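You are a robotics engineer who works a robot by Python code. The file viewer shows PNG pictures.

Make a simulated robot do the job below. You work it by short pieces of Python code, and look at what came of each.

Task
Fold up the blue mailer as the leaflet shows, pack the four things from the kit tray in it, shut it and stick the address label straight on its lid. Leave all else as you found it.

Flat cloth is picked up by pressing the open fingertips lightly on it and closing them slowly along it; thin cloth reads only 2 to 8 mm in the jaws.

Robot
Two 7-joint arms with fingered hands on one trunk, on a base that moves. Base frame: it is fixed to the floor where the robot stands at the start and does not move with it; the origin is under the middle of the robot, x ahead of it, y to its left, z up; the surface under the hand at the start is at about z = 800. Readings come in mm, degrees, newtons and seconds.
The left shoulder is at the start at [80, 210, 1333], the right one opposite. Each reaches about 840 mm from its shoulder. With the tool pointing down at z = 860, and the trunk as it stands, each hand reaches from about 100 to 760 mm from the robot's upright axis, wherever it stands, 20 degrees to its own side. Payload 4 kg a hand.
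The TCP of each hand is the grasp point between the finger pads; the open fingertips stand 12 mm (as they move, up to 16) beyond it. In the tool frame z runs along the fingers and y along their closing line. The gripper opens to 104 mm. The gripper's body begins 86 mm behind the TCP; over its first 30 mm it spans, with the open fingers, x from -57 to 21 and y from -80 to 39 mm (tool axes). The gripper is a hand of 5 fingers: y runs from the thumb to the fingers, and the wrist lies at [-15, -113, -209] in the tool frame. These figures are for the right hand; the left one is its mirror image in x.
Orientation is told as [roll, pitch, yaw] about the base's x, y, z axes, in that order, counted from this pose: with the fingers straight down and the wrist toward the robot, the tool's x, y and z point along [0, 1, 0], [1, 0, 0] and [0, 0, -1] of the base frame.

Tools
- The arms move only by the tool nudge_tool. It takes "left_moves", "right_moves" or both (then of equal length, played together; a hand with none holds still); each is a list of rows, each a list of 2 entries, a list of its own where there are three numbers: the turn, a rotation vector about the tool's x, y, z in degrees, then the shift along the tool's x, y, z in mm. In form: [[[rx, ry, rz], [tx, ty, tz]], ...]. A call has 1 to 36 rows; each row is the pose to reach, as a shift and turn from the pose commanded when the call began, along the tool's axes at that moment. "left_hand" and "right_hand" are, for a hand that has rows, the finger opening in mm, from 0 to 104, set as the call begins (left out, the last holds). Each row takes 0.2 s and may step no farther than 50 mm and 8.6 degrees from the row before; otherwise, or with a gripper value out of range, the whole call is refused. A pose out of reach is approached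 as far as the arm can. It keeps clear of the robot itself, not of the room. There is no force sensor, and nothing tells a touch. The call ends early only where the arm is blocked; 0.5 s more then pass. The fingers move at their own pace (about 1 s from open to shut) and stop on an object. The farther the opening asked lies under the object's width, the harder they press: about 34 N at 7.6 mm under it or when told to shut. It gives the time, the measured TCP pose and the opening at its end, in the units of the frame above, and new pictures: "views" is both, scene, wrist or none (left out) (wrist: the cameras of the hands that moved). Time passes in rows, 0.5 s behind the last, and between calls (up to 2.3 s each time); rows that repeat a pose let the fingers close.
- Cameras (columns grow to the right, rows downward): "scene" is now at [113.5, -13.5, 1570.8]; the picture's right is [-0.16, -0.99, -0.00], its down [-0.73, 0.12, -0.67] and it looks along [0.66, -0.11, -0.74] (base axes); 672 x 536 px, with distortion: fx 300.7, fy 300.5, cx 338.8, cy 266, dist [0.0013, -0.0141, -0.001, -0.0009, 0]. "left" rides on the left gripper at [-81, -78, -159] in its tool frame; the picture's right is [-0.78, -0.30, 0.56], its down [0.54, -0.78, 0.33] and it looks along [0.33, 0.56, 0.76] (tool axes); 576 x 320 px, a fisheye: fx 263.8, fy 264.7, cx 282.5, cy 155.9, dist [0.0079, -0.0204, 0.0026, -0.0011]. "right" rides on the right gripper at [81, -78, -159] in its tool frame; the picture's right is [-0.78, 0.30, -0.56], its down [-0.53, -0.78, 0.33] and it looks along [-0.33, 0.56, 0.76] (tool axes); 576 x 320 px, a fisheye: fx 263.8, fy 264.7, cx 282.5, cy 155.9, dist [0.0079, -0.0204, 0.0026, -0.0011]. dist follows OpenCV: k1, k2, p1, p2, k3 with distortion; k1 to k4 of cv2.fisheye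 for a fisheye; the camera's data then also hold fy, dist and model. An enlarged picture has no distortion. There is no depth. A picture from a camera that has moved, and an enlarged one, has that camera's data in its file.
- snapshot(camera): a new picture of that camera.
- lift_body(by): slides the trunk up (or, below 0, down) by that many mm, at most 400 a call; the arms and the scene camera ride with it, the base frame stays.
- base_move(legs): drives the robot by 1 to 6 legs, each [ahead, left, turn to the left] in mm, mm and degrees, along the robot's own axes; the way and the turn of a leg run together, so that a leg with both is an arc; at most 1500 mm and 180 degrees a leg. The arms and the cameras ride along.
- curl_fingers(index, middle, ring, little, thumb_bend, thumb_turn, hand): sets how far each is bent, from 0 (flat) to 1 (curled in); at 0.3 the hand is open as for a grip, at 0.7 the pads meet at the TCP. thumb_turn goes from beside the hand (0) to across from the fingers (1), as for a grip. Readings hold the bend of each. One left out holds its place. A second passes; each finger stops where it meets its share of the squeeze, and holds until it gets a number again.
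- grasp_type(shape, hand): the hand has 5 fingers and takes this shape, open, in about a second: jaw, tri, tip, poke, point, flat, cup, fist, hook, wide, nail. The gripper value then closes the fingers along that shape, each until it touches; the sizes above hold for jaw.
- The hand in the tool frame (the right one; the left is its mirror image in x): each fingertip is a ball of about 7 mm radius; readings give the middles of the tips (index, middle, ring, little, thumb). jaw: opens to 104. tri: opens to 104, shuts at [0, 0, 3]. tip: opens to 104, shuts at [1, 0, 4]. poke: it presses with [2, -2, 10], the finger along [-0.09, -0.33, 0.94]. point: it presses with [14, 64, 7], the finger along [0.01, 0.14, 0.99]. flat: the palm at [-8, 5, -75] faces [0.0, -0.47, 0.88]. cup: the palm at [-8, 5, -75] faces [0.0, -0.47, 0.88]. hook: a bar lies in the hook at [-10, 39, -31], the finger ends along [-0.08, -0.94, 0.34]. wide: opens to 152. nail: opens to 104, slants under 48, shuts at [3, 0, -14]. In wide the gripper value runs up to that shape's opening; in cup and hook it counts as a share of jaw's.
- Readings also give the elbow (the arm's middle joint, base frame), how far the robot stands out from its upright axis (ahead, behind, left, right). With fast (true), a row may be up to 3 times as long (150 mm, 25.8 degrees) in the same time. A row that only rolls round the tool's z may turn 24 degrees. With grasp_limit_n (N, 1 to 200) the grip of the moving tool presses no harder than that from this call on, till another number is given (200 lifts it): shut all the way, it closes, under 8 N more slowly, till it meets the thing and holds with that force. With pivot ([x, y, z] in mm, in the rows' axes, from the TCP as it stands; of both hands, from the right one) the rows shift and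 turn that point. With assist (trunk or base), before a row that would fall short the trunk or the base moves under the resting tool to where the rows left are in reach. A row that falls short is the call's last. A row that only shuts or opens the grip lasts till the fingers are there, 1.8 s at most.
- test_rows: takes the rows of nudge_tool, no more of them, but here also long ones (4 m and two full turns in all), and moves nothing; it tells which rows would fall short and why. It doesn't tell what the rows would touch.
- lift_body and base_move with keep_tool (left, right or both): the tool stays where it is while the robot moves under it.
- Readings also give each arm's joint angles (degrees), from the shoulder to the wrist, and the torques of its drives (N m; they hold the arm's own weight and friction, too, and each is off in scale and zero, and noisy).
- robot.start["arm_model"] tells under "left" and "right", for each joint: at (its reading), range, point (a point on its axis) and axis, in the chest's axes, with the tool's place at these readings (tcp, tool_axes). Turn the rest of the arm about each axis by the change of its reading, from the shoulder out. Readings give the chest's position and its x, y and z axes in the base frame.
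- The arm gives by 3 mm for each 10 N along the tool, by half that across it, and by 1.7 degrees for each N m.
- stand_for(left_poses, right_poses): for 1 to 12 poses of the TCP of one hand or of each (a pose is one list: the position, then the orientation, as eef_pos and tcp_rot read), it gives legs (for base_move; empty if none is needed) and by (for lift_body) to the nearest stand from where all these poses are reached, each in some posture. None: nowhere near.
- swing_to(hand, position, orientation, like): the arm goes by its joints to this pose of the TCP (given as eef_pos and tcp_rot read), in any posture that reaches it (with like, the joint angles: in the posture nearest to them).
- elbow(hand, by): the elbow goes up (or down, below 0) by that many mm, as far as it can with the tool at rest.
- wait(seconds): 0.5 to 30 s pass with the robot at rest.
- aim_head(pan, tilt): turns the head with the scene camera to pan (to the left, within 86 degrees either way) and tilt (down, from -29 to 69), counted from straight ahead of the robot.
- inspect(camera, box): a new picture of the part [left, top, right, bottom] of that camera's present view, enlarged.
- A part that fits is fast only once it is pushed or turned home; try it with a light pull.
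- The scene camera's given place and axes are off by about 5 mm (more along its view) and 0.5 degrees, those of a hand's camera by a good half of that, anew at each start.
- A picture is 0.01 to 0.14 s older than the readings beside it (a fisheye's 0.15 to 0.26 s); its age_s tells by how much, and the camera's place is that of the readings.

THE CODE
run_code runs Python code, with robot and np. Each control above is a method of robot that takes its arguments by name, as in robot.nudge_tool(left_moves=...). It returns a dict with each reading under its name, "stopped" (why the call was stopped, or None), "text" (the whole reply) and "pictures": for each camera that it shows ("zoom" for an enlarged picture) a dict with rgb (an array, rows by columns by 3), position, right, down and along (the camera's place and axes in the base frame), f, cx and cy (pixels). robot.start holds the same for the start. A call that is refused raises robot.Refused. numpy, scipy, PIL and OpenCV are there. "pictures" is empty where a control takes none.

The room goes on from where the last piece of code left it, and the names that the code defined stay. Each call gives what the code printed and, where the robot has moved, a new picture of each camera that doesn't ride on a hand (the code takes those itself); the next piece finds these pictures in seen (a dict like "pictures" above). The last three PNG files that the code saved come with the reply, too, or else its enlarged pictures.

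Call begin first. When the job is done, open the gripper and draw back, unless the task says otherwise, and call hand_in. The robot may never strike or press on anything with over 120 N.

Request:
begin()

```text
The code runs in /workdir/runs/start0.
clock: 0.0
left_eef_pos: [462.8, 81.7, 999.4]
left_tcp_rot: [-0.1, 0.1, 0.0]
left_grip_width: 103.4
left_shape: jaw
left_bend: [0.3, 0.3, 0.3, 0.3, 0.3, 0.97]
left_fingertips: [[-6.0, 58.0, 3.0], [11.7, 58.8, 4.5], [27.9, 60.1, -0.3], [43.1, 57.2, -19.0], [0.2, -58.8, 1.6]]
left_joint angles: [-16.7, 12.4, -6.9, 109.0, -12.7, -86.9, 20.6]
left_joint torques: [-0.2, 7.19, -0.59, 5.11, -0.24, 0.75, -0.01]
left_elbow: [123.9, 199.2, 1037.6]
right_eef_pos: [391.5, -299.4, 1095.3]
right_tcp_rot: [0.1, 0.1, 0.0]
right_grip_width: 103.8
right_shape: jaw
right_bend: [0.3, 0.3, 0.3, 0.3, 0.3, 0.97]
right_fingertips: [[6.0, 58.0, 2.8], [-10.6, 58.7, 4.0], [-27.3, 58.7, -0.1], [-43.0, 57.5, -18.4], [-0.4, -59.3, 1.5]]
right_joint angles: [-0.7, 21.3, 31.9, 128.6, 8.7, -114.7, -26.6]
right_joint torques: [0.09, 5.86, -0.15, 3.22, 0.38, 0.79, 0.04]
right_elbow: [171.9, -197.8, 1049.7]
trunk travel left (down, up): [-708.0, 132.0]
robot x, y, heading: [-0.7, 1.0, -0.2]
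stands out: [539.0, 270.0, 290.0, 362.0]
chest position: [1.4, -0.1, 1333.7]
chest axes: [[1.0, 0.0, -0.0019], [0.0, 1.0, 0.0004], [0.0019, -0.0004, 1.0]]
head pan, tilt: [-9.1, 47.7]
at 0 s; pictures: scene
```

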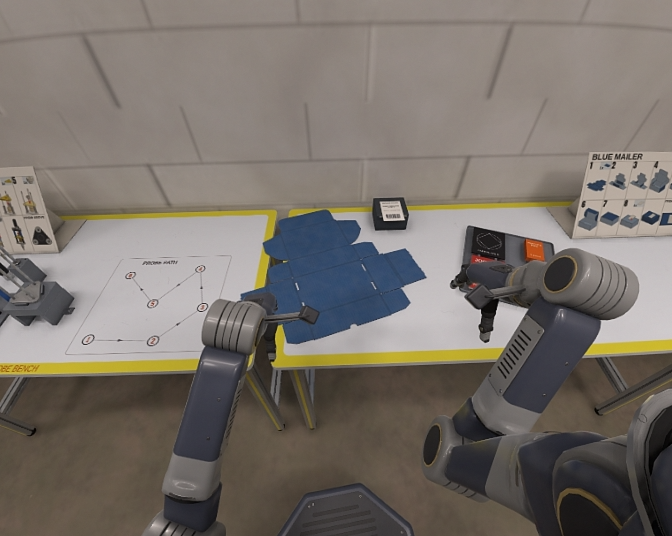

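```python
import json
from PIL import Image
print({k:(v if k not in('pictures','text') else None) for k,v in robot.start.items()})
print(robot.start['pictures']['scene'].keys())
r=robot.inspect(camera='scene',box=[560,140,672,250])
print(r['text'])
Image.fromarray(r['pictures']['zoom']['rgb']).save('a.png')
r=robot.inspect(camera='scene',box=[230,190,440,360])
Image.fromarray(r['pictures']['zoom']['rgb']).save('b.png')
r=robot.inspect(camera='scene',box=[450,200,570,310])
Image.fromarray(r['pictures']['zoom']['rgb']).save('c.png')
```

```text
{'stopped': None, 'text': None, 'clock': 0.0, 'left_eef_pos': [462.8, 81.7, 999.4], 'left_tcp_rot': [-0.1, 0.1, 0.0], 'left_grip_width': 103.4, 'left_shape': 'jaw', 'left_bend': [0.3, 0.3, 0.3, 0.3, 0.3, 0.97], 'left_fingertips': [[-6.0, 58.0, 3.0], [11.7, 58.8, 4.5], [27.9, 60.1, -0.3], [43.1, 57.2, -19.0], [0.2, -58.8, 1.6]], 'left_joint angles': [-16.7, 12.4, -6.9, 109.0, -12.7, -86.9, 20.6], 'left_joint torques': [-0.2, 7.19, -0.59, 5.11, -0.24, 0.75, -0.01], 'left_elbow': [123.9, 199.2, 1037.6], 'right_eef_pos': [391.5, -299.4, 1095.3], 'right_tcp_rot': [0.1, 0.1, 0.0], 'right_grip_width': 103.8, 'right_shape': 'jaw', 'right_bend': [0.3, 0.3, 0.3, 0.3, 0.3, 0.97], 'right_fingertips': [[6.0, 58.0, 2.8], [-10.6, 58.7, 4.0], [-27.3, 58.7, -0.1], [-43.0, 57.5, -18.4], [-0.4, -59.3, 1.5]], 'right_joint angles': [-0.7, 21.3, 31.9, 128.6, 8.7, -114.7, -26.6], 'right_joint torques': [0.09, 5.86, -0.15, 3.22, 0.38, 0.79, 0.04], 'right_elbow': [171.9, -197.8, 1049.7], 'trunk travel left (down, up)': [-708.0, 132.0], 'robot x, y, heading': [-0.7, 1.0, -0.2], 'stands out': [539.0, 270.0, 290.0, 362.0], 'chest position': [1.4, -0.1, 1333.7], 'chest axes': [[1.0, 0.0, -0.0019], [0.0, 1.0, 0.0004], [0.0019, -0.0004, 1.0]], 'head pan, tilt':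 [-9.1, 47.7], 'pictures': None, 'arm_model': {'left': {'at': [-16.73, 12.42, -6.85, 109.0, -12.67, -86.9, 20.63], 'range': [[-107.0, 107.0], [-66.0, 124.0], [-147.0, 147.0], [2.0, 147.0], [-164.0, 164.0], [-115.0, 115.0], [-172.0, 172.0]], 'point': [[77.3, 210.6, 70.2], [77.4, 210.5, 0.2], [96.1, 204.9, -87.7], [121.9, 199.7, -297.0], [186.8, 169.7, -229.9], [345.4, 98.0, -123.5], [387.7, 97.9, -179.3]], 'axis': [[-0.0019, 0.0004, 1.0], [-0.2879, -0.9577, -0.0002], [-0.2079, 0.0623, 0.9762], [-0.3974, -0.9173, -0.0261], [-0.7774, 0.3516, -0.5216], [-0.2808, -0.936, -0.2125], [-0.6041, 0.0003, 0.7969]], 'slides': [False, False, False, False, False, False, False], 'tcp': [459.4, 82.9, -332.4], 'tool_axes': [[0.0, 1.0, -0.0004], [1.0, 0.0, 0.0028], [0.0028, -0.0004, -1.0]]}, 'right': {'at': [-0.67, 21.32, 31.86, 128.59, 8.73, -114.71, -26.6], 'range': [[-107.0, 107.0], [-66.0, 124.0], [-147.0, 147.0], [2.0, 147.0], [-164.0, 164.0], [-115.0, 115.0], [-172.0, 172.0]], 'point': [[77.3, -209.4, 70.3], [77.4, -209.5, 0.3], [110.3, -209.1, -83.4], [171.1, -197.9, -285.1], [193.4, -230.7, -195.4], [273.9, -313.8, -27.5], [316.2, -313.8, -83.3]], 'axis': [[0.0019, -0.0004, -1.0], [0.0117, -0.9999, 0.0004], [0.3653, 0.0039, -0.9309], [-0.4813, -0.8551, -0.1925], [0.3949, -0.4076, 0.8233], [-0.357, -0.8938, -0.2713], [0.6038, 0.0007, -0.7971]], 'slides': [False, False, False, False, False, False, False], 'tcp': [387.9, -298.6, -236.4], 'tool_axes': [[0.0, 1.0, 0.001], [1.0, 0.0, 0.0025], [0.0025, 0.001, -1.0]]}}}
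dict_keys(['position', 'right', 'down', 'along', 'f', 'cx', 'cy', 'fy', 'dist', 'model', 'age_s', 'rgb'])
4.73 times; it has an f, cx and cy of its own
at 0 s; pictures: a.png, b.png, c.png
```

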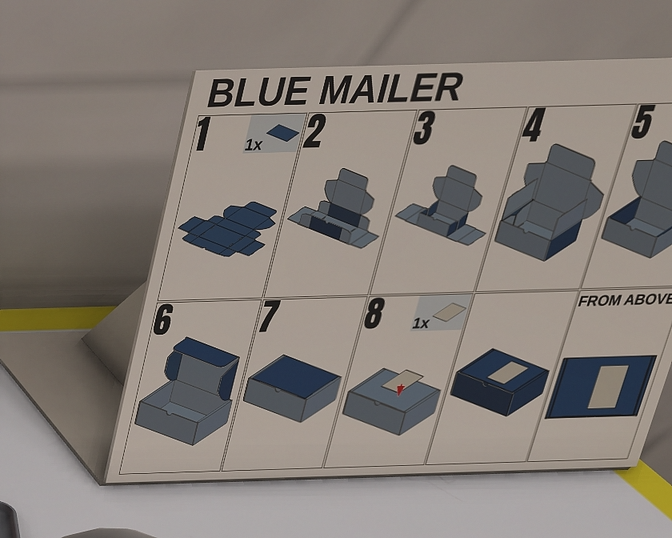

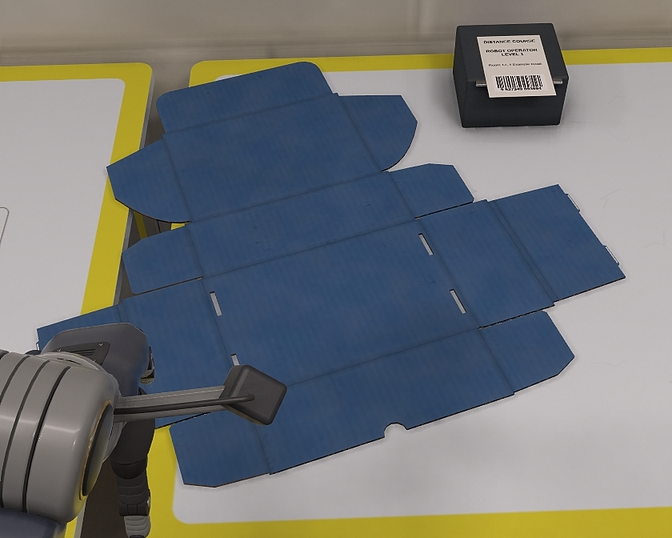

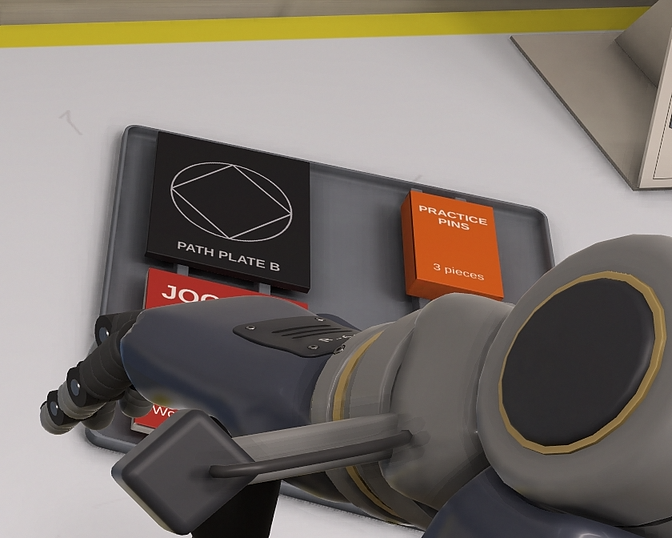

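```python
r=robot.aim_head(pan=-42,tilt=35)
print(r['text'])
Image.fromarray(r['pictures']['scene']['rgb']).save('a.png')
```

```text
clock: 1.4
left_eef_pos: [462.9, 81.4, 999.9]
left_tcp_rot: [-0.1, 0.1, 0.0]
left_grip_width: 103.4
left_shape: jaw
left_bend: [0.3, 0.3, 0.3, 0.3, 0.3, 0.97]
left_fingertips: [[-6.0, 58.0, 3.0], [11.7, 58.8, 4.5], [27.9, 60.1, -0.3], [43.1, 57.2, -19.0], [0.2, -58.8, 1.6]]
left_joint angles: [-16.8, 12.6, -6.9, 109.0, -12.7, -87.1, 20.6]
left_joint torques: [-0.28, 7.22, -0.48, 5.23, -0.19, 0.74, -0.02]
left_elbow: [126.8, 200.0, 1037.8]
right_eef_pos: [391.6, -299.7, 1095.6]
right_tcp_rot: [0.1, 0.1, 0.0]
right_grip_width: 103.8
right_shape: jaw
right_bend: [0.3, 0.3, 0.3, 0.3, 0.3, 0.97]
right_fingertips: [[6.0, 58.0, 2.8], [-10.6, 58.7, 4.0], [-27.3, 58.7, -0.1], [-43.0, 57.5, -18.4], [-0.4, -59.3, 1.5]]
right_joint angles: [-0.6, 21.5, 31.8, 128.5, 8.6, -114.9, -26.7]
right_joint torques: [0.12, 5.97, -0.23, 3.18, 0.38, 0.76, 0.06]
right_elbow: [174.5, -196.8, 1046.5]
trunk travel left (down, up): [-708.0, 132.0]
robot x, y, heading: [-0.7, 1.0, -0.2]
stands out: [540.0, 270.0, 290.0, 362.0]
chest position: [1.4, -0.2, 1333.7]
chest axes: [[1.0, 0.0, -0.0019], [0.0, 1.0, 0.0004], [0.0019, -0.0004, 1.0]]
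head pan, tilt: [-41.9, 35.0]
at 1 s; pictures: scene, a.png
```

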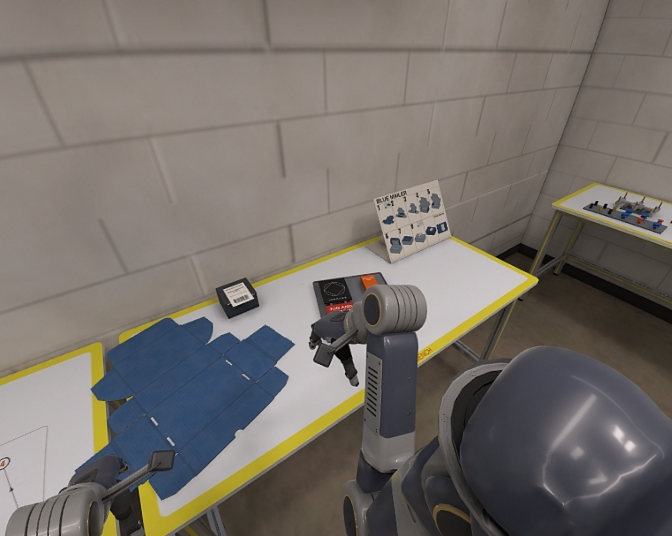

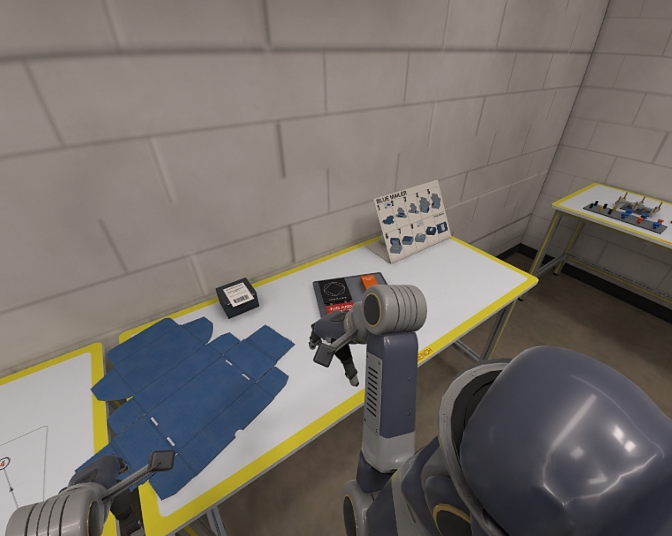

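```python
r=robot.aim_head(pan=-14,tilt=47.7)
Image.fromarray(r['pictures']['scene']['rgb']).save('a.png')
r=robot.inspect(camera='scene',box=[535,130,647,220])
Image.fromarray(r['pictures']['zoom']['rgb']).save('b.png')
print(r['text'])
```

```text
5.64 times; it has an f, cx and cy of its own
at 3 s; pictures: scene, a.png, b.png
```

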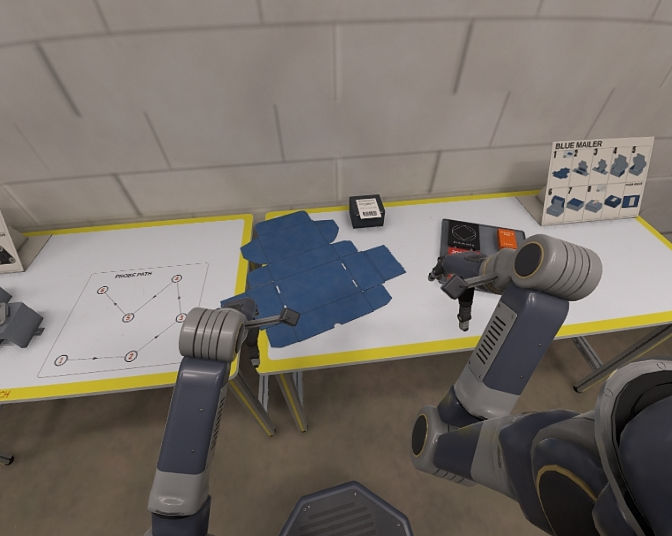

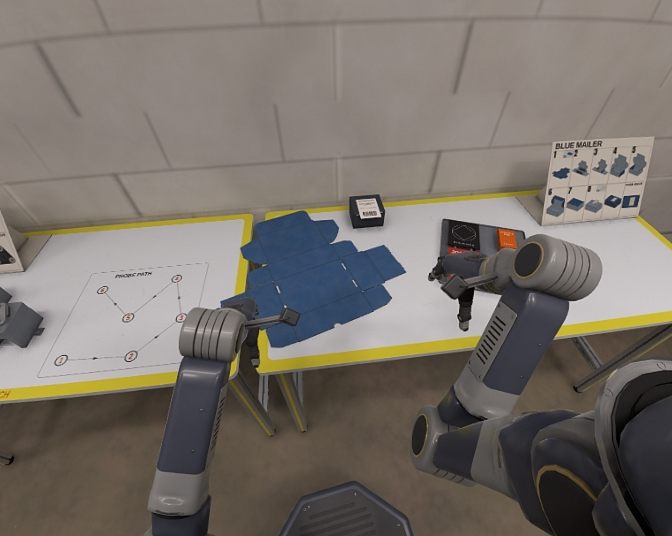

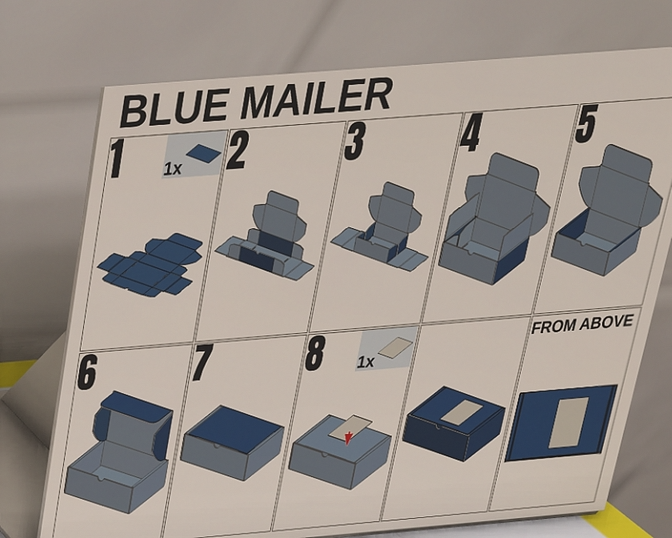

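```python
lib = r'''
import numpy as np, cv2, json
from PIL import Image, ImageDraw
from scipy.spatial.transform import Rotation as Rot, Slerp
R0=np.array([[0,1,0],[1,0,0],[0,0,-1.]]).T
def rpy2R(rpy): return Rot.from_euler('xyz',rpy,degrees=True).as_matrix()@R0
def R2rpy(R): return Rot.from_matrix(R@R0.T).as_euler('xyz',degrees=True)
def rot(axis,deg):
    a=np.array(axis,float); return Rot.from_rotvec(a/np.linalg.norm(a)*np.radians(deg)).as_matrix()
def A(*x): return np.array(x,float)
def unit(v): v=np.array(v,float); return v/np.linalg.norm(v)
def camR(p): 
    M=np.array([p['right'],p['down'],p['along']],float)
    U,S,Vt=np.linalg.svd(M); return U@Vt
def Kof(p): return np.array([[p['f'],0,p['cx']],[0,p.get('fy',p['f']) or p['f'],p['cy']],[0,0,1.]])
def ray(p,uv):
    uv=np.array(uv,float).reshape(-1,1,2); K=Kof(p); d=p.get('dist')
    if d is None or len(d)==0: n=(uv[:,0]-K[:2,2])/[K[0,0],K[1,1]]
    elif 'fish' in str(p.get('model')): n=cv2.fisheye.undistortPoints(uv,K,np.array(d,float))[:,0]
    else: n=cv2.undistortPoints(uv,K,np.array(d,float))[:,0]
    v=np.c_[n,np.ones(len(n))]@camR(p)
    return v/np.linalg.norm(v,axis=1)[:,None]
def onz(p,uv,z=800.):
    v=ray(p,uv); o=np.array(p['position'],float)
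    return o+v*((z-o[2])/v[:,2])[:,None]
def onplane(p,uv,pt,n):
    v=ray(p,uv); o=np.array(p['position'],float); n=np.array(n,float)
    return o+v*(((np.array(pt)-o)@n)/(v@n))[:,None]
def proj(p,X):
    X=np.array(X,float).reshape(-1,3); c=(X-np.array(p['position']))@camR(p).T; K=Kof(p); d=p.get('dist')
    if d is None or len(d)==0: return c[:,:2]/c[:,2:]*[K[0,0],K[1,1]]+K[:2,2]
    if 'fish' in str(p.get('model')):
        r=np.hypot(c[:,0],c[:,1]); th=np.arctan2(r,c[:,2]); td=th*(1+d[0]*th**2+d[1]*th**4+d[2]*th**6+d[3]*th**8)
        return c[:,:2]/np.maximum(r,1e-9)[:,None]*td[:,None]*[K[0,0],K[1,1]]+K[:2,2]
    return cv2.projectPoints(c.reshape(-1,1,3),np.zeros(3),np.zeros(3),K,np.array(d,float))[0][:,0]
def tri(obs):
    M=np.zeros((3,3)); b=np.zeros(3); rs=[]
    for p,uv in obs:
        v=ray(p,uv)[0]; o=np.array(p['position'],float); Q=np.eye(3)-np.outer(v,v); M+=Q; b+=Q@o; rs.append((Q,o))
    x=np.linalg.solve(M,b); return x,[round(float(np.linalg.norm(Q@(x-o))),1) for Q,o in rs]
def save(p,name,s=1):
    im=p['rgb'] if isinstance(p,dict) else p
    im=Image.fromarray(np.asarray(im).astype(np.uint8))
    if s!=1: im=im.resize((int(im.width*s),int(im.height*s)),Image.LANCZOS)
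    im.save(name)
def zoom(cam,box,name=None):
    p=robot.inspect(camera=cam,box=[int(b) for b in box])['pictures']['zoom']
    if name: save(p,name)
    return p
def snap(cam,name=None,s=1):
    p=robot.snapshot(camera=cam)['pictures'][cam]
    if name: save(p,name,s)
    return p
'''
open('lib.py','w').write(lib)
exec(lib)
np.set_printoptions(precision=1,suppress=True,linewidth=150)
p=robot.start['pictures']['scene']
print(p['model'],p['dist'])
for n,uv in dict(slotL1=(296,285),slotR1=(362,266),slotR2=(373,285),notch=(353,326),lidtop=(300,214),table_fl=(275,368),table_fr=(672,350),table_bl=(288,209),label=(391,212),tray=(465,226),leaf=(570,238),wallbase=(450,203)).items():
    print(n,onz(p,uv)[0])
z=zoom('scene',[545,145,600,190],'a.png'); z=zoom('scene',[595,143,655,190],'b.png'); z=zoom('scene',[540,180,650,226],'c.png')
```

```text
radial [ 0. -0. -0. -0.  0.]
slotL1 [743.3  27.8 800. ]
slotR1 [ 791.5 -203.1  800. ]
slotR2 [ 703.4 -221.1  800. ]
notch [ 562.8 -127.4  800. ]
lidtop [1113.9  -12.1  800. ]
table_fl [470.4 100.4 800. ]
table_fr [  337.9 -1002.1   800. ]
table_bl [1155.2   34.9  800. ]
label [1067.9 -384.6  800. ]
tray [ 935.5 -648.5  800. ]
leaf [  806.3 -1014.9   800. ]
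wallbase [1088.1 -650.9  800. ]
at 3 s; pictures: a.png, b.png, c.png
```

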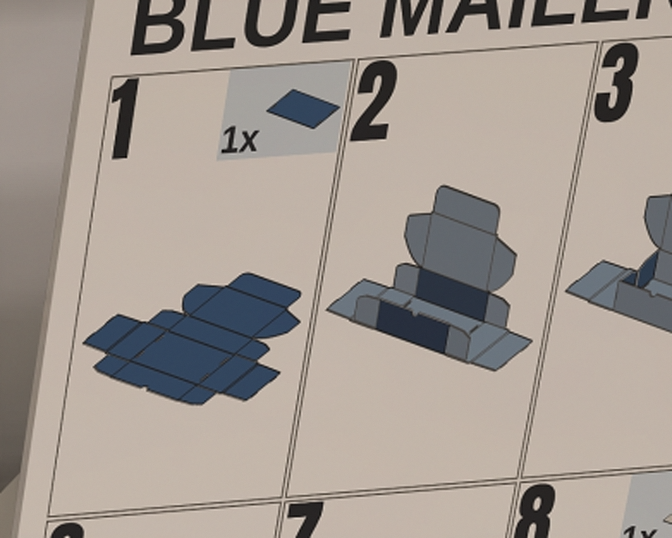

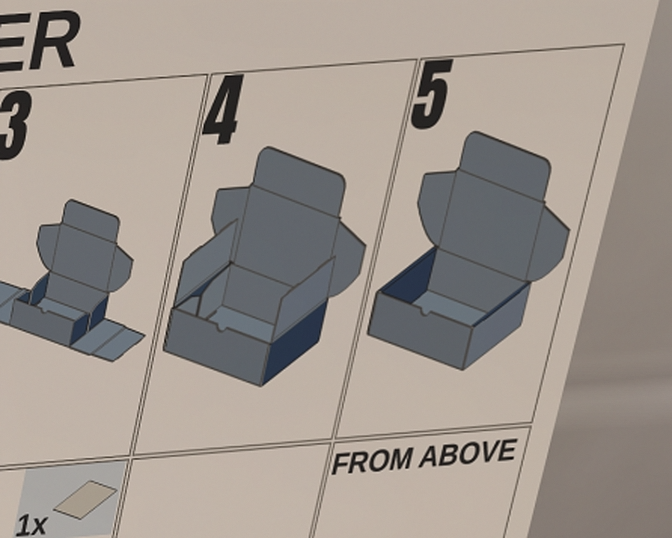

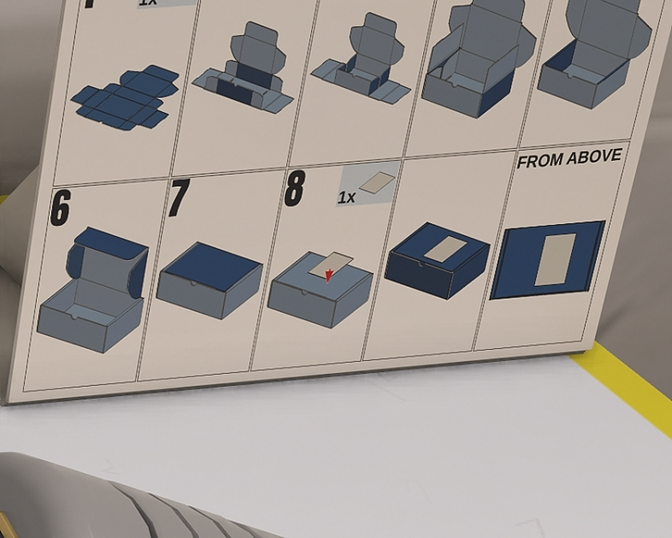

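```python
lib2 = r'''
S={'last':None,'cmd':{}}
def meas(h,r=None):
    r=r or S['last']; return np.array(r[h+'_eef_pos'],float), rpy2R(r[h+'_tcp_rot'])
def upd(r,sync=()):
    if 'left_eef_pos' in r: S['last']=r
    for h in sync: S['cmd'][h]=meas(h)
    return r
def sync(*hs):
    for h in (hs or ('left','right')): S['cmd'][h]=meas(h)
def P(h): return S['cmd'][h][0].copy()
def RR(h): return S['cmd'][h][1].copy()
def angd(Ra,Rb): return np.degrees(np.linalg.norm(Rot.from_matrix(Ra.T@Rb).as_rotvec()))
def stat(hs=('left','right')):
    r=S['last']
    for h in hs:
        p,R=meas(h); cp,cR=S['cmd'][h]
        print(h,'pos',p,'rpy',np.array(r[h+'_tcp_rot']),'err',p-cp,round(angd(R,cR),1),'grip',r[h+'_grip_width'],'J',np.array(r[h+'_joint angles']).round().astype(int).tolist(),'elb',np.array(r[h+'_elbow']).round().astype(int).tolist())
    print('t',r['clock'],'stopped',r.get('stopped'))
def lerp(a,b,t):
    return a[0]+(b[0]-a[0])*t, a[1]@Rot.from_rotvec(Rot.from_matrix(a[1].T@b[1]).as_rotvec()*t).as_matrix()
def dense(way,step,astep):
    # way: dict hand -> list of (pos,R) of equal length
    hs=list(way); cur={h:S['cmd'][h] for h in hs}; out={h:[] for h in hs}
    for i in range(len(way[hs[0]])):
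        tg={}
        for h in hs:
            w=way[h][i]
            if w is None: w=cur[h]
            tg[h]=(cur[h][0] if w[0] is None else np.array(w[0],float), cur[h][1] if w[1] is None else w[1])
        n=max(1,max(int(np.ceil(max(np.linalg.norm(tg[h][0]-cur[h][0])/step,angd(cur[h][1],tg[h][1])/astep)-1e-6)) for h in hs))
        for k in range(1,n+1):
            for h in hs: out[h].append(lerp(cur[h],tg[h],k/n))
        cur=tg
    return out
def torows(h,poses,base=None):
    p0,Rr=base or S['cmd'][h]
    return [[np.degrees(Rot.from_matrix(Rr.T@R).as_rotvec()).round(3).tolist(),(Rr.T@(p-p0)).round(2).tolist()] for p,R in poses]
def move(left=None,right=None,step=30,astep=7,lg=None,rg=None,views=None,quiet=False,**kw):
    way={}
    if left is not None: way['left']=left if isinstance(left,list) else [left]
    if right is not None: way['right']=right if isinstance(right,list) else [right]
    n=max(len(w) for w in way.values())
    for h in way: way[h]=way[h]+[None]*(n-len(way[h]))
    d=dense(way,step,astep); N=len(next(iter(d.values()))); i=0
    while i<N:
        j=min(N,i+36); a=dict(kw)
        for h in d: a[h+'_moves']=torows(h,d[h][i:j])
        if i==0:
            if lg is not None: a['left_hand']=lg
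            if rg is not None: a['right_hand']=rg
        if views and j==N: a['views']=views
        r=upd(robot.nudge_tool(**a))
        for h in d: S['cmd'][h]=d[h][j-1]
        if r['stopped']:
            print('STOPPED:',r['stopped']); 
            if not quiet: stat(list(d))
            sync(*d); return r
        i=j
    if not quiet: stat(list(d))
    return r
def test(h,way,step=1e4,astep=90):
    d=dense({h:way if isinstance(way,list) else [way]},step,astep)
    r=robot.test_rows(**{h+'_moves':torows(h,d[h])}); return r['text']
def swing(h,p,R,like=None):
    a=dict(hand=h,position=np.array(p,float).tolist(),orientation=R2rpy(R).tolist())
    if like is not None: a['like']=[float(x) for x in like]
    r=upd(robot.swing_to(**a)); 
    pm,Rm=meas(h)
    S['cmd'][h]=(np.array(p,float),R) if (np.linalg.norm(pm-p)<4 and angd(Rm,R)<2) else (pm,Rm)
    stat([h]); return r
def shape(h,s): return upd(robot.grasp_type(shape=s,hand=h))
def curl(h,**k): return upd(robot.curl_fingers(hand=h,**k))
def wait(s=0.5): return upd(robot.wait(seconds=s))
def head(pan,tilt): return upd(robot.aim_head(pan=pan,tilt=tilt))['pictures']['scene']
def base(legs,**k):
    r=upd(robot.base_move(legs=legs,**k),('left','right')); print(r['robot x, y, heading'],r['stopped']); return r
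def lift(by,**k):
    r=upd(robot.lift_body(by=by,**k),('left','right')); print(r['chest position'],r['stopped']); return r
def tips(h):
    p,R=meas(h); return p+np.array(S['last'][h+'_fingertips'])@R.T
'''
open('lib2.py','w').write(lib2); exec(lib2)
upd(robot.wait(seconds=0.5),('left','right'))
r=move(left=(A(400,330,1080),rpy2R([0,0,0])),right=(A(350,-420,1095),None))
print(r['text'])
p=head(-5,50)
```

```text
left pos [ 399.1  330.5 1083.7] rpy [-0.1  0.1  0. ] err [-0.9  0.5  3.7] 0.1 grip 103.4 J [18, 20, 18, 123, 16, -111, -27] elb [165, 231, 1043]
right pos [ 348.3 -418.5 1094.3] rpy [0.1 0.1 0. ] err [-1.7  1.5 -0.7] 0.0 grip 103.8 J [56, 24, -1, 118, 34, -116, -33] elb [141, -296, 1051]
t 6.0 stopped None
clock: 6.0
left_eef_pos: [399.1, 330.5, 1083.7]
left_tcp_rot: [-0.1, 0.1, 0.0]
left_grip_width: 103.4
left_shape: jaw
left_bend: [0.3, 0.3, 0.3, 0.3, 0.3, 0.97]
left_fingertips: [[-6.0, 58.0, 3.0], [11.7, 58.8, 4.5], [27.9, 60.1, -0.3], [43.1, 57.2, -19.0], [0.2, -58.8, 1.6]]
left_joint angles: [17.6, 20.0, 18.2, 123.4, 15.9, -110.9, -26.6]
left_joint torques: [-0.26, 6.58, -1.07, 3.55, 0.43, 0.71, 0.01]
left_elbow: [164.6, 231.0, 1043.1]
right_eef_pos: [348.3, -418.5, 1094.3]
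right_tcp_rot: [0.1, 0.1, 0.0]
right_grip_width: 103.8
right_shape: jaw
right_bend: [0.3, 0.3, 0.3, 0.3, 0.3, 0.97]
right_fingertips: [[6.0, 58.0, 2.8], [-10.6, 58.7, 4.0], [-27.3, 58.7, -0.1], [-43.0, 57.5, -18.4], [-0.4, -59.3, 1.5]]
right_joint angles: [56.3, 24.5, -0.8, 118.5, 33.8, -115.6, -33.1]
right_joint torques: [0.35, 7.47, 0.91, 3.41, 0.47, 0.64, 0.03]
right_elbow: [140.8, -296.5, 1050.9]
left joints allow a turn about the tool's z of: [200.0, -240.0]
right joints allow a turn about the tool's z of: [250.0, -190.0]
trunk travel left (down, up): [-708.0, 132.0]
robot x, y, heading: [-0.7, 1.0, -0.2]
stands out: [476.0, 270.0, 394.0, 483.0]
chest position: [1.1, -0.0, 1333.8]
chest axes: [[1.0, 0.0, -0.0017], [0.0, 1.0, 0.0003], [0.0017, -0.0003, 1.0]]
head pan, tilt: [-14.1, 47.8]
at 7 s; pictures: scene
```

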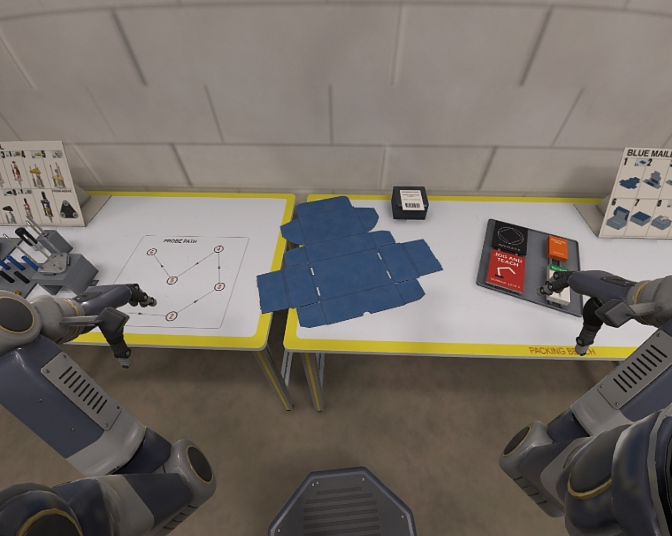

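```python
p=seen['scene']; P1=p
for uv in [(285,349),(620,360),(310,195),(600,199),(265,347),(294,194),(100,346)]: print(uv,onz(p,uv)[0])
Z1=zoom('scene',[250,185,450,335],'a.png')
Z2=zoom('scene',[468,210,590,320],'b.png')
Z3=zoom('scene',[375,175,445,230],'c.png')
```

```text
(285, 349) [473.6 106.8 800. ]
(620, 360) [ 359.4 -783.6  800. ]
(310, 195) [1146.9   21.3  800. ]
(600, 199) [ 1017.4 -1174.3   800. ]
(265, 347) [484.2 161.1 800. ]
(294, 194) [1159.5   87.5  800. ]
(100, 346) [525.2 611.3 800. ]
at 7 s; pictures: a.png, b.png, c.png
```

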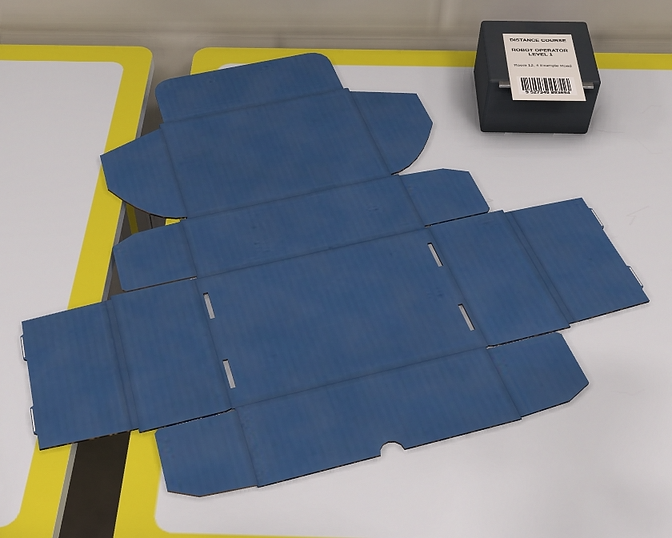

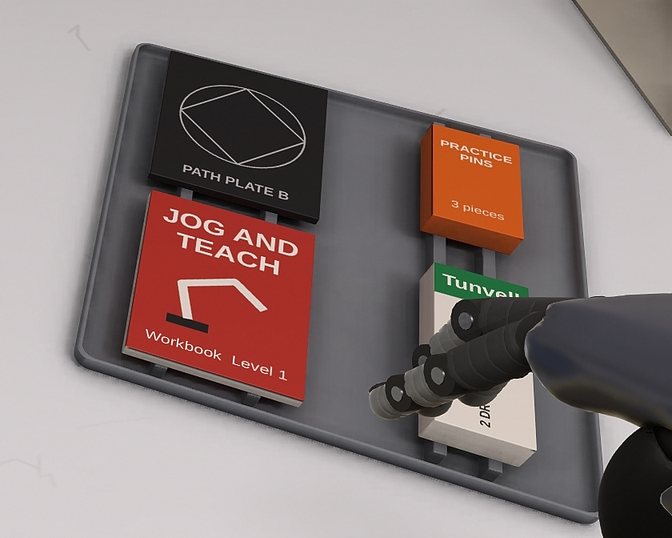

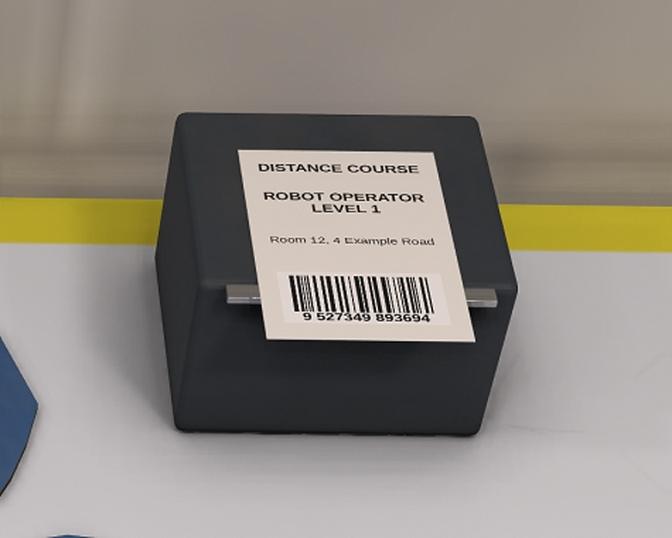

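```python
r=base([[60,-110,-7.1]])
print(r['text'])
p=head(3,55); P2=p
```

```text
[51.7, -109.3, -7.0] None
clock: 9.0
left_eef_pos: [490.9, 172.8, 1083.8]
left_tcp_rot: [0.0, 0.1, -6.8]
left_grip_width: 103.4
left_shape: jaw
left_bend: [0.3, 0.3, 0.3, 0.3, 0.3, 0.97]
left_fingertips: [[-6.0, 58.0, 3.0], [11.7, 58.8, 4.5], [27.9, 60.1, -0.3], [43.1, 57.2, -19.0], [0.2, -58.8, 1.6]]
left_joint angles: [17.7, 19.9, 18.2, 123.5, 16.0, -111.0, -26.6]
left_joint torques: [0.29, 6.81, -0.75, 3.71, 0.5, 0.61, -0.05]
left_elbow: [238.3, 100.1, 1040.2]
right_eef_pos: [349.7, -565.9, 1093.4]
right_tcp_rot: [0.2, 0.1, -6.8]
right_grip_width: 103.8
right_shape: jaw
right_bend: [0.3, 0.3, 0.3, 0.3, 0.3, 0.97]
right_fingertips: [[6.0, 58.0, 2.8], [-10.6, 58.7, 4.0], [-27.3, 58.7, -0.1], [-43.0, 57.5, -18.4], [-0.4, -59.3, 1.5]]
right_joint angles: [56.3, 24.6, -0.8, 118.5, 33.8, -115.7, -33.1]
right_joint torques: [0.51, 6.77, 0.97, 3.65, 0.51, 0.65, 0.01]
right_elbow: [157.2, -423.2, 1052.3]
trunk travel left (down, up): [-709.0, 131.0]
robot x, y, heading: [51.7, -109.3, -7.0]
stands out: [475.0, 270.0, 393.0, 484.0]
chest position: [57.3, -109.9, 1334.0]
chest axes: [[0.9928, -0.1194, -0.002], [0.1194, 0.9928, 0.0009], [0.0018, -0.0012, 1.0]]
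head pan, tilt: [-5.0, 49.9]
at 10 s; pictures: scene
```

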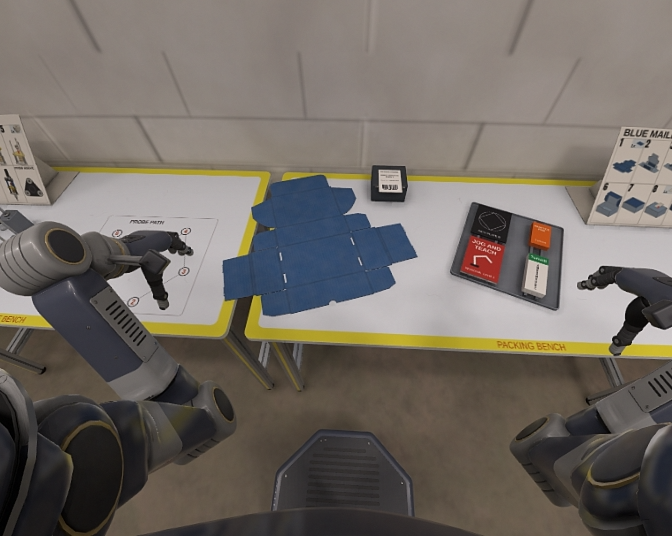

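```python
r=base([[110,0,0]])
p=head(3,60); P3=p
def topview(p,o,ang,urange,vrange,z,s=1.5,name=None,grid=50):
    # u: to the right, v: away. o origin xy, ang heading of v
    a=np.radians(ang); ev=A(np.cos(a),np.sin(a),0); eu=A(np.sin(a),-np.cos(a),0)
    us=np.arange(urange[0],urange[1],1/s); vs=np.arange(vrange[1],vrange[0],-1/s)
    U,V=np.meshgrid(us,vs); X=A(o[0],o[1],z)+U[...,None]*eu+V[...,None]*ev
    uv=proj(p,X.reshape(-1,3)).reshape(U.shape+(2,)).astype(np.float32)
    im=cv2.remap(np.asarray(p['rgb']),uv[...,0],uv[...,1],cv2.INTER_CUBIC).copy()
    if grid:
        for u in range(int(np.ceil(urange[0]/grid))*grid,int(urange[1]),grid):
            x=int(round((u-urange[0])*s)); cv2.line(im,(x,0),(x,8),(255,0,0),1); cv2.putText(im,str(u),(x-12,20),0,0.35,(255,0,0),1)
            for v in range(int(np.ceil(vrange[0]/grid))*grid,int(vrange[1]),grid):
                y=int(round((vrange[1]-v)*s)); cv2.drawMarker(im,(x,y),(255,255,0),cv2.MARKER_CROSS,5,1)
        for v in range(int(np.ceil(vrange[0]/grid))*grid,int(vrange[1]),grid):
            y=int(round((vrange[1]-v)*s)); cv2.line(im,(0,y),(8,y),(255,0,0),1); cv2.putText(im,str(v),(10,y+4),0,0.35,(255,0,0),1)
    if name: save(im,name)
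    return im
c=proj(p,[[725,-100,800]])[0]; print(c)
Z4=zoom('scene',[c[0]-125,c[1]-110,c[0]+125,c[1]+90],'a.png')
topview(Z4,(725,-100),11.8,(-330,330),(-200,440),802,1.5,'b.png');
```

```text
[165.7, -118.5, -6.7] None
[318.1 259.6]
at 13 s; pictures: scene, a.png, b.png
```

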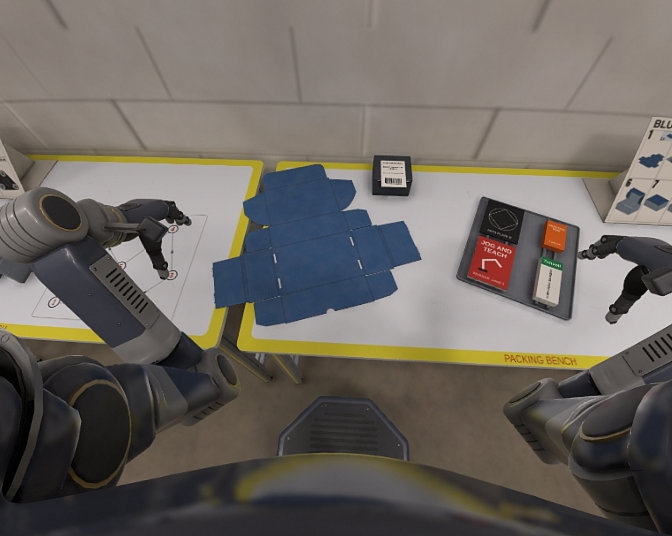

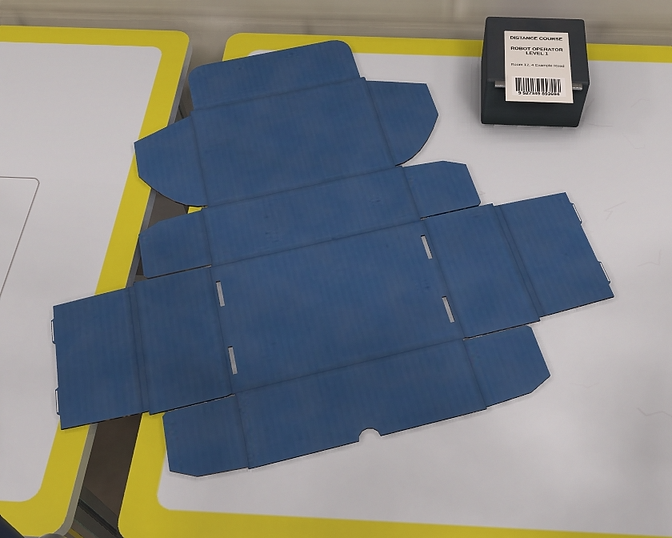

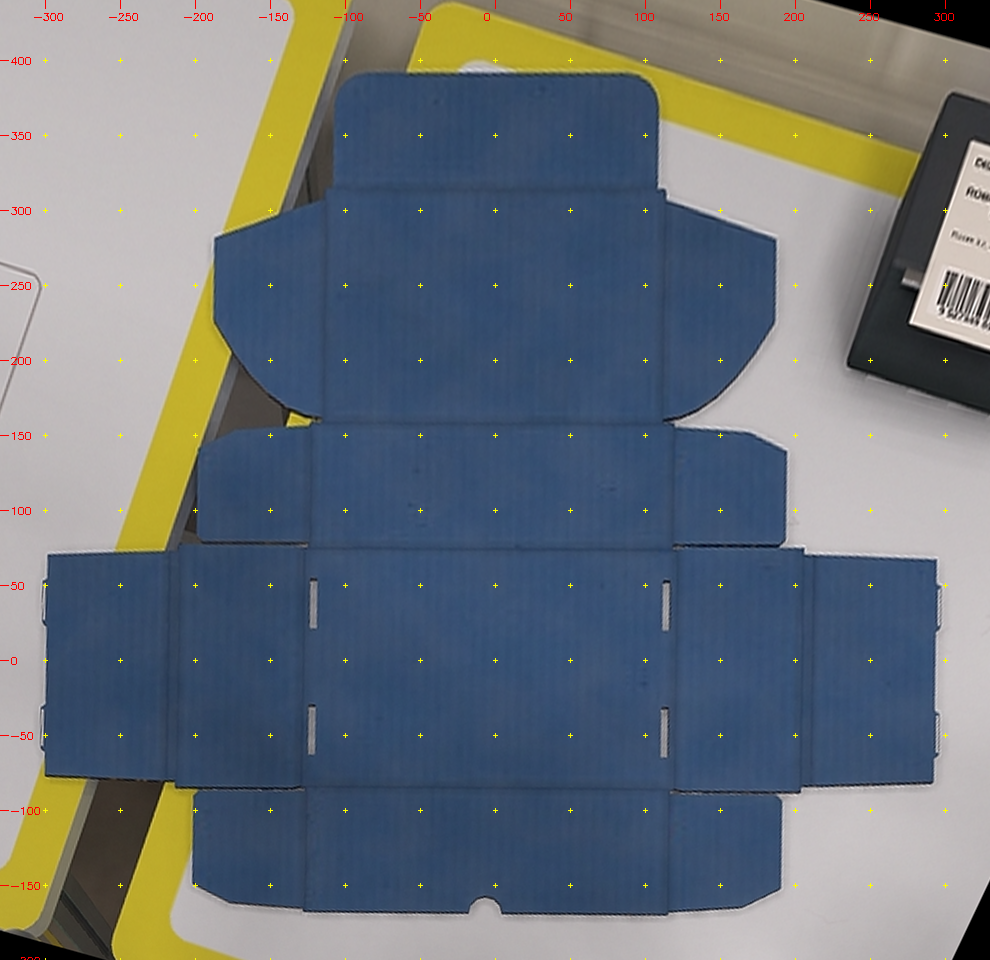

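```python
print(test('right',(A(520,-330,900),rpy2R([0,-30,20]))))
r=move(right=[(A(520,-400,1000),rpy2R([0,-15,5])),(A(560,-330,890),rpy2R([0,-30,30]))],views='wrist')
W1=r['pictures']['right']; save(W1,'a.png',1.5)
print({k:v for k,v in W1.items() if k!='rgb'})
```

```text
every row is in reach
right fingertips at the last pose, as now bent (base frame): [[567.0, -308.0, 926.0], [574.0, -323.0, 926.0], [578.0, -340.0, 929.0], [572.0, -358.0, 945.0], [473.0, -348.0, 868.0]]
right pos [ 562.  -330.7  886.6] rpy [ -0.2 -29.9  29.8] err [ 2.  -0.7 -3.4] 0.4 grip 103.7 J [38, -16, -10, 94, 67, -63, -91] elb [151, -273, 1049]
t 16.4 stopped None
{'position': array([ 391.9, -332.9,  985.2]), 'right': array([ 0.4, -0.7,  0.6]), 'down': array([-0.2, -0.7, -0.7]), 'along': array([ 0.9,  0.1, -0.4]), 'f': 263.8, 'cx': 282.5, 'cy': 155.9, 'fy': 264.7, 'dist': array([ 0., -0.,  0., -0.]), 'model': 'fisheye', 'age_s': 0.227}
at 16 s; pictures: scene, a.png
```

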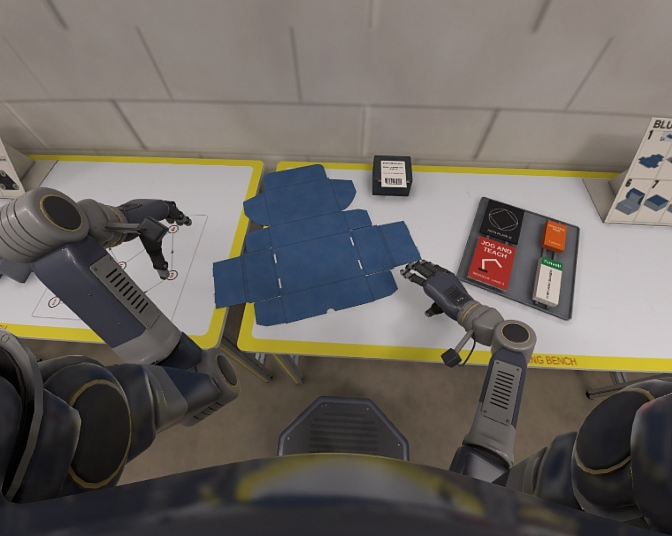

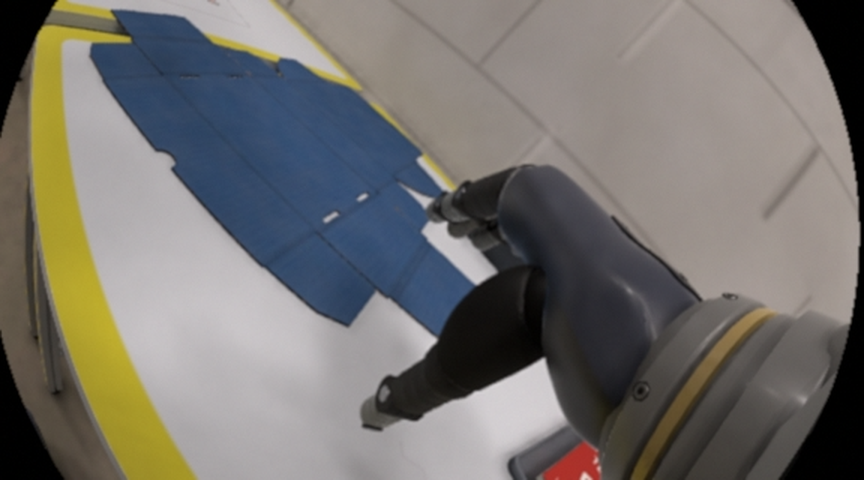

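```python
ZW1=zoom('right',[90,80,290,230],'a.png')
ZW2=zoom('right',[190,150,290,230],'b.png')
ZS=zoom('scene',[385,240,500,340],'c.png')
```

```text
at 16 s; pictures: a.png, b.png, c.png
```

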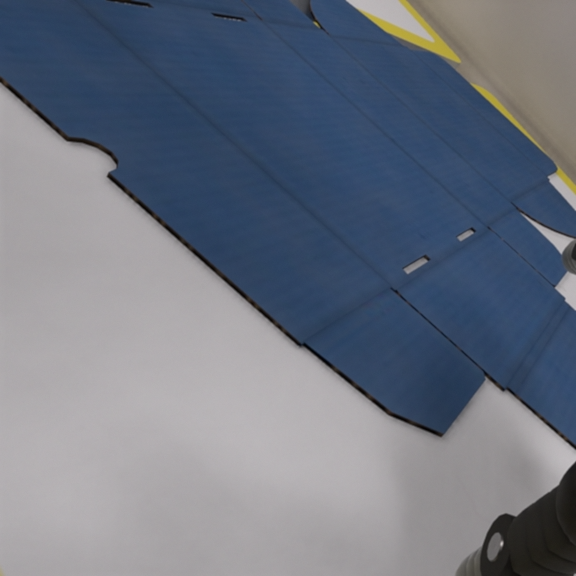

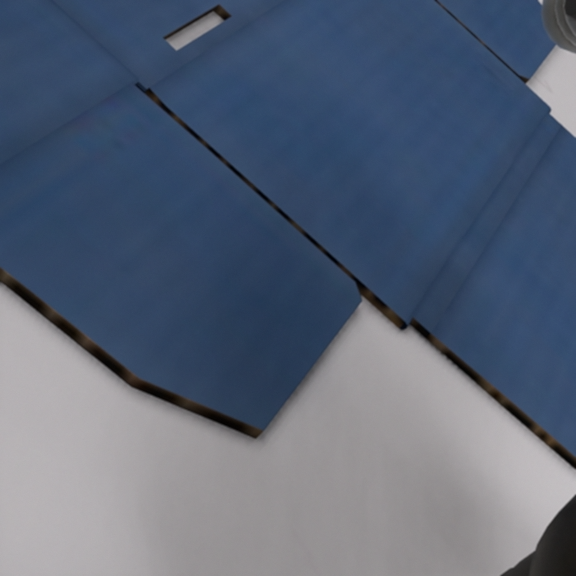

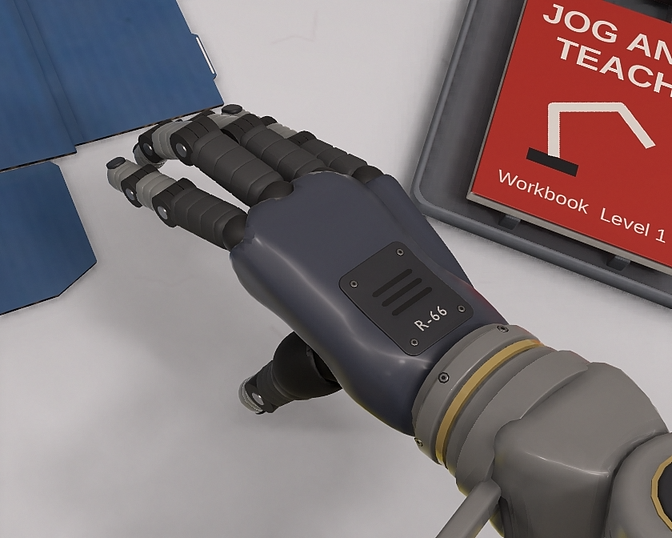

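```python
print(tri([(Z4,(549.5,377)),(ZW2,(257,432))]))
print(tri([(Z4,(487,409)),(ZW1,(301,343))]))
print(tri([(Z4,(381,438)),(ZW1,(108,174))]))
print(tri([(Z4,(462,339)),(ZW2,(140,85))]))
r=move(right=(A(560,-300,1050),rpy2R([0,-30,60])))
FK={}
for b in [0,0.1,0.2,0.3,0.4,0.5,0.6,0.7,0.8,0.9,1.0]:
    r=curl('right',index=b,middle=b,ring=b,little=b,thumb_bend=0,thumb_turn=0)
    FK[b]=np.array(r['right_fingertips']); print(b,r['right_bend'],r['right_fingertips'],r['right_grip_width'])
```

```text
(array([ 606.9, -310.8,  809.3]), [4.3, 4.3])
(array([ 575.8, -244.6,  811. ]), [2.5, 2.5])
(array([ 556.6, -139.4,  806.7]), [0.5, 0.5])
(array([ 658.8, -228.5,  805.5]), [3.1, 3.1])
right pos [ 561.2 -299.5 1048.9] rpy [ -0.1 -30.   59.9] err [ 1.2  0.5 -1.1] 0.2 grip 103.7 J [32, 8, -10, 106, 70, -98, -67] elb [233, -358, 1031]
t 18.1 stopped None
0 [0.04, 0.01, 0.01, 0.0, 0.1, 0.33] [[11.3, 90.8, -16.5], [-11.1, 105.8, -19.3], [-33.1, 96.9, -24.2], [-54.1, 75.6, -37.1], [89.8, -63.4, -47.8]] 160.0
0.1 [0.11, 0.1, 0.1, 0.09, 0.0, 0.05] [[10.0, 83.2, -10.1], [-9.9, 93.3, -8.2], [-31.7, 86.4, -13.0], [-49.8, 69.9, -29.3], [106.9, -45.7, -89.7]] 164.9
0.2 [0.2, 0.2, 0.2, 0.2, 0.0, 0.05] [[7.7, 73.1, -3.9], [-11.2, 75.9, 1.6], [-29.5, 74.1, -5.3], [-46.2, 63.6, -24.1], [107.5, -46.4, -89.4]] 162.3
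0.3 [0.31, 0.3, 0.3, 0.29, 0.0, 0.05] [[5.3, 57.4, 3.3], [-11.1, 58.8, 4.2], [-27.5, 59.5, 0.0], [-44.1, 57.2, -18.9], [107.5, -46.4, -89.4]] 156.7
0.4 [0.32, 0.4, 0.4, 0.41, 0.0, 0.05] [[5.3, 57.4, 3.3], [-10.7, 45.6, 4.0], [-27.7, 47.1, 1.5], [-43.1, 46.1, -13.9], [107.5, -46.4, -89.4]] 156.3
0.5 [0.49, 0.5, 0.49, 0.42, 0.0, 0.05] [[6.5, 34.2, 3.5], [-11.1, 33.1, 4.5], [-27.6, 33.8, 1.4], [-45.1, 43.7, -12.7], [107.5, -46.4, -89.4]] 144.6
0.6 [0.6, 0.6, 0.6, 0.46, 0.0, 0.05] [[6.2, 20.2, 4.4], [-10.3, 19.5, 4.2], [-27.7, 19.7, 1.3], [-47.6, 39.0, -11.8], [107.5, -46.4, -89.4]] 137.8
0.7 [0.69, 0.7, 0.7, 0.58, 0.0, 0.05] [[6.2, 7.5, 3.5], [-10.9, 6.9, 4.6], [-28.0, 8.2, 0.9], [-41.5, 21.1, -9.0], [107.5, -46.4, -89.4]] 132.9
0.8 [0.79, 0.8, 0.8, 0.62, 0.0, 0.05] [[4.6, -10.4, -11.3], [-10.5, -9.0, -15.4], [-24.8, -11.7, -20.4], [-41.7, 13.4, -9.4], [107.5, -46.4, -89.4]] 118.5
0.9 [0.89, 0.9, 0.9, 0.69, 0.0, 0.05] [[3.7, -17.2, -34.6], [-9.3, -14.2, -39.3], [-24.1, -16.7, -44.5], [-41.2, 7.6, -9.7], [107.5, -46.4, -89.4]] 105.2
1.0 [0.99, 1.0, 1.0, 0.73, 0.0, 0.05] [[5.3, -8.3, -55.7], [-8.7, -6.4, -57.5], [-25.3, -9.1, -63.0], [-40.1, -2.2, -13.8], [107.5, -46.4, -89.4]] 98.8
at 31 s; pictures: scene
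```

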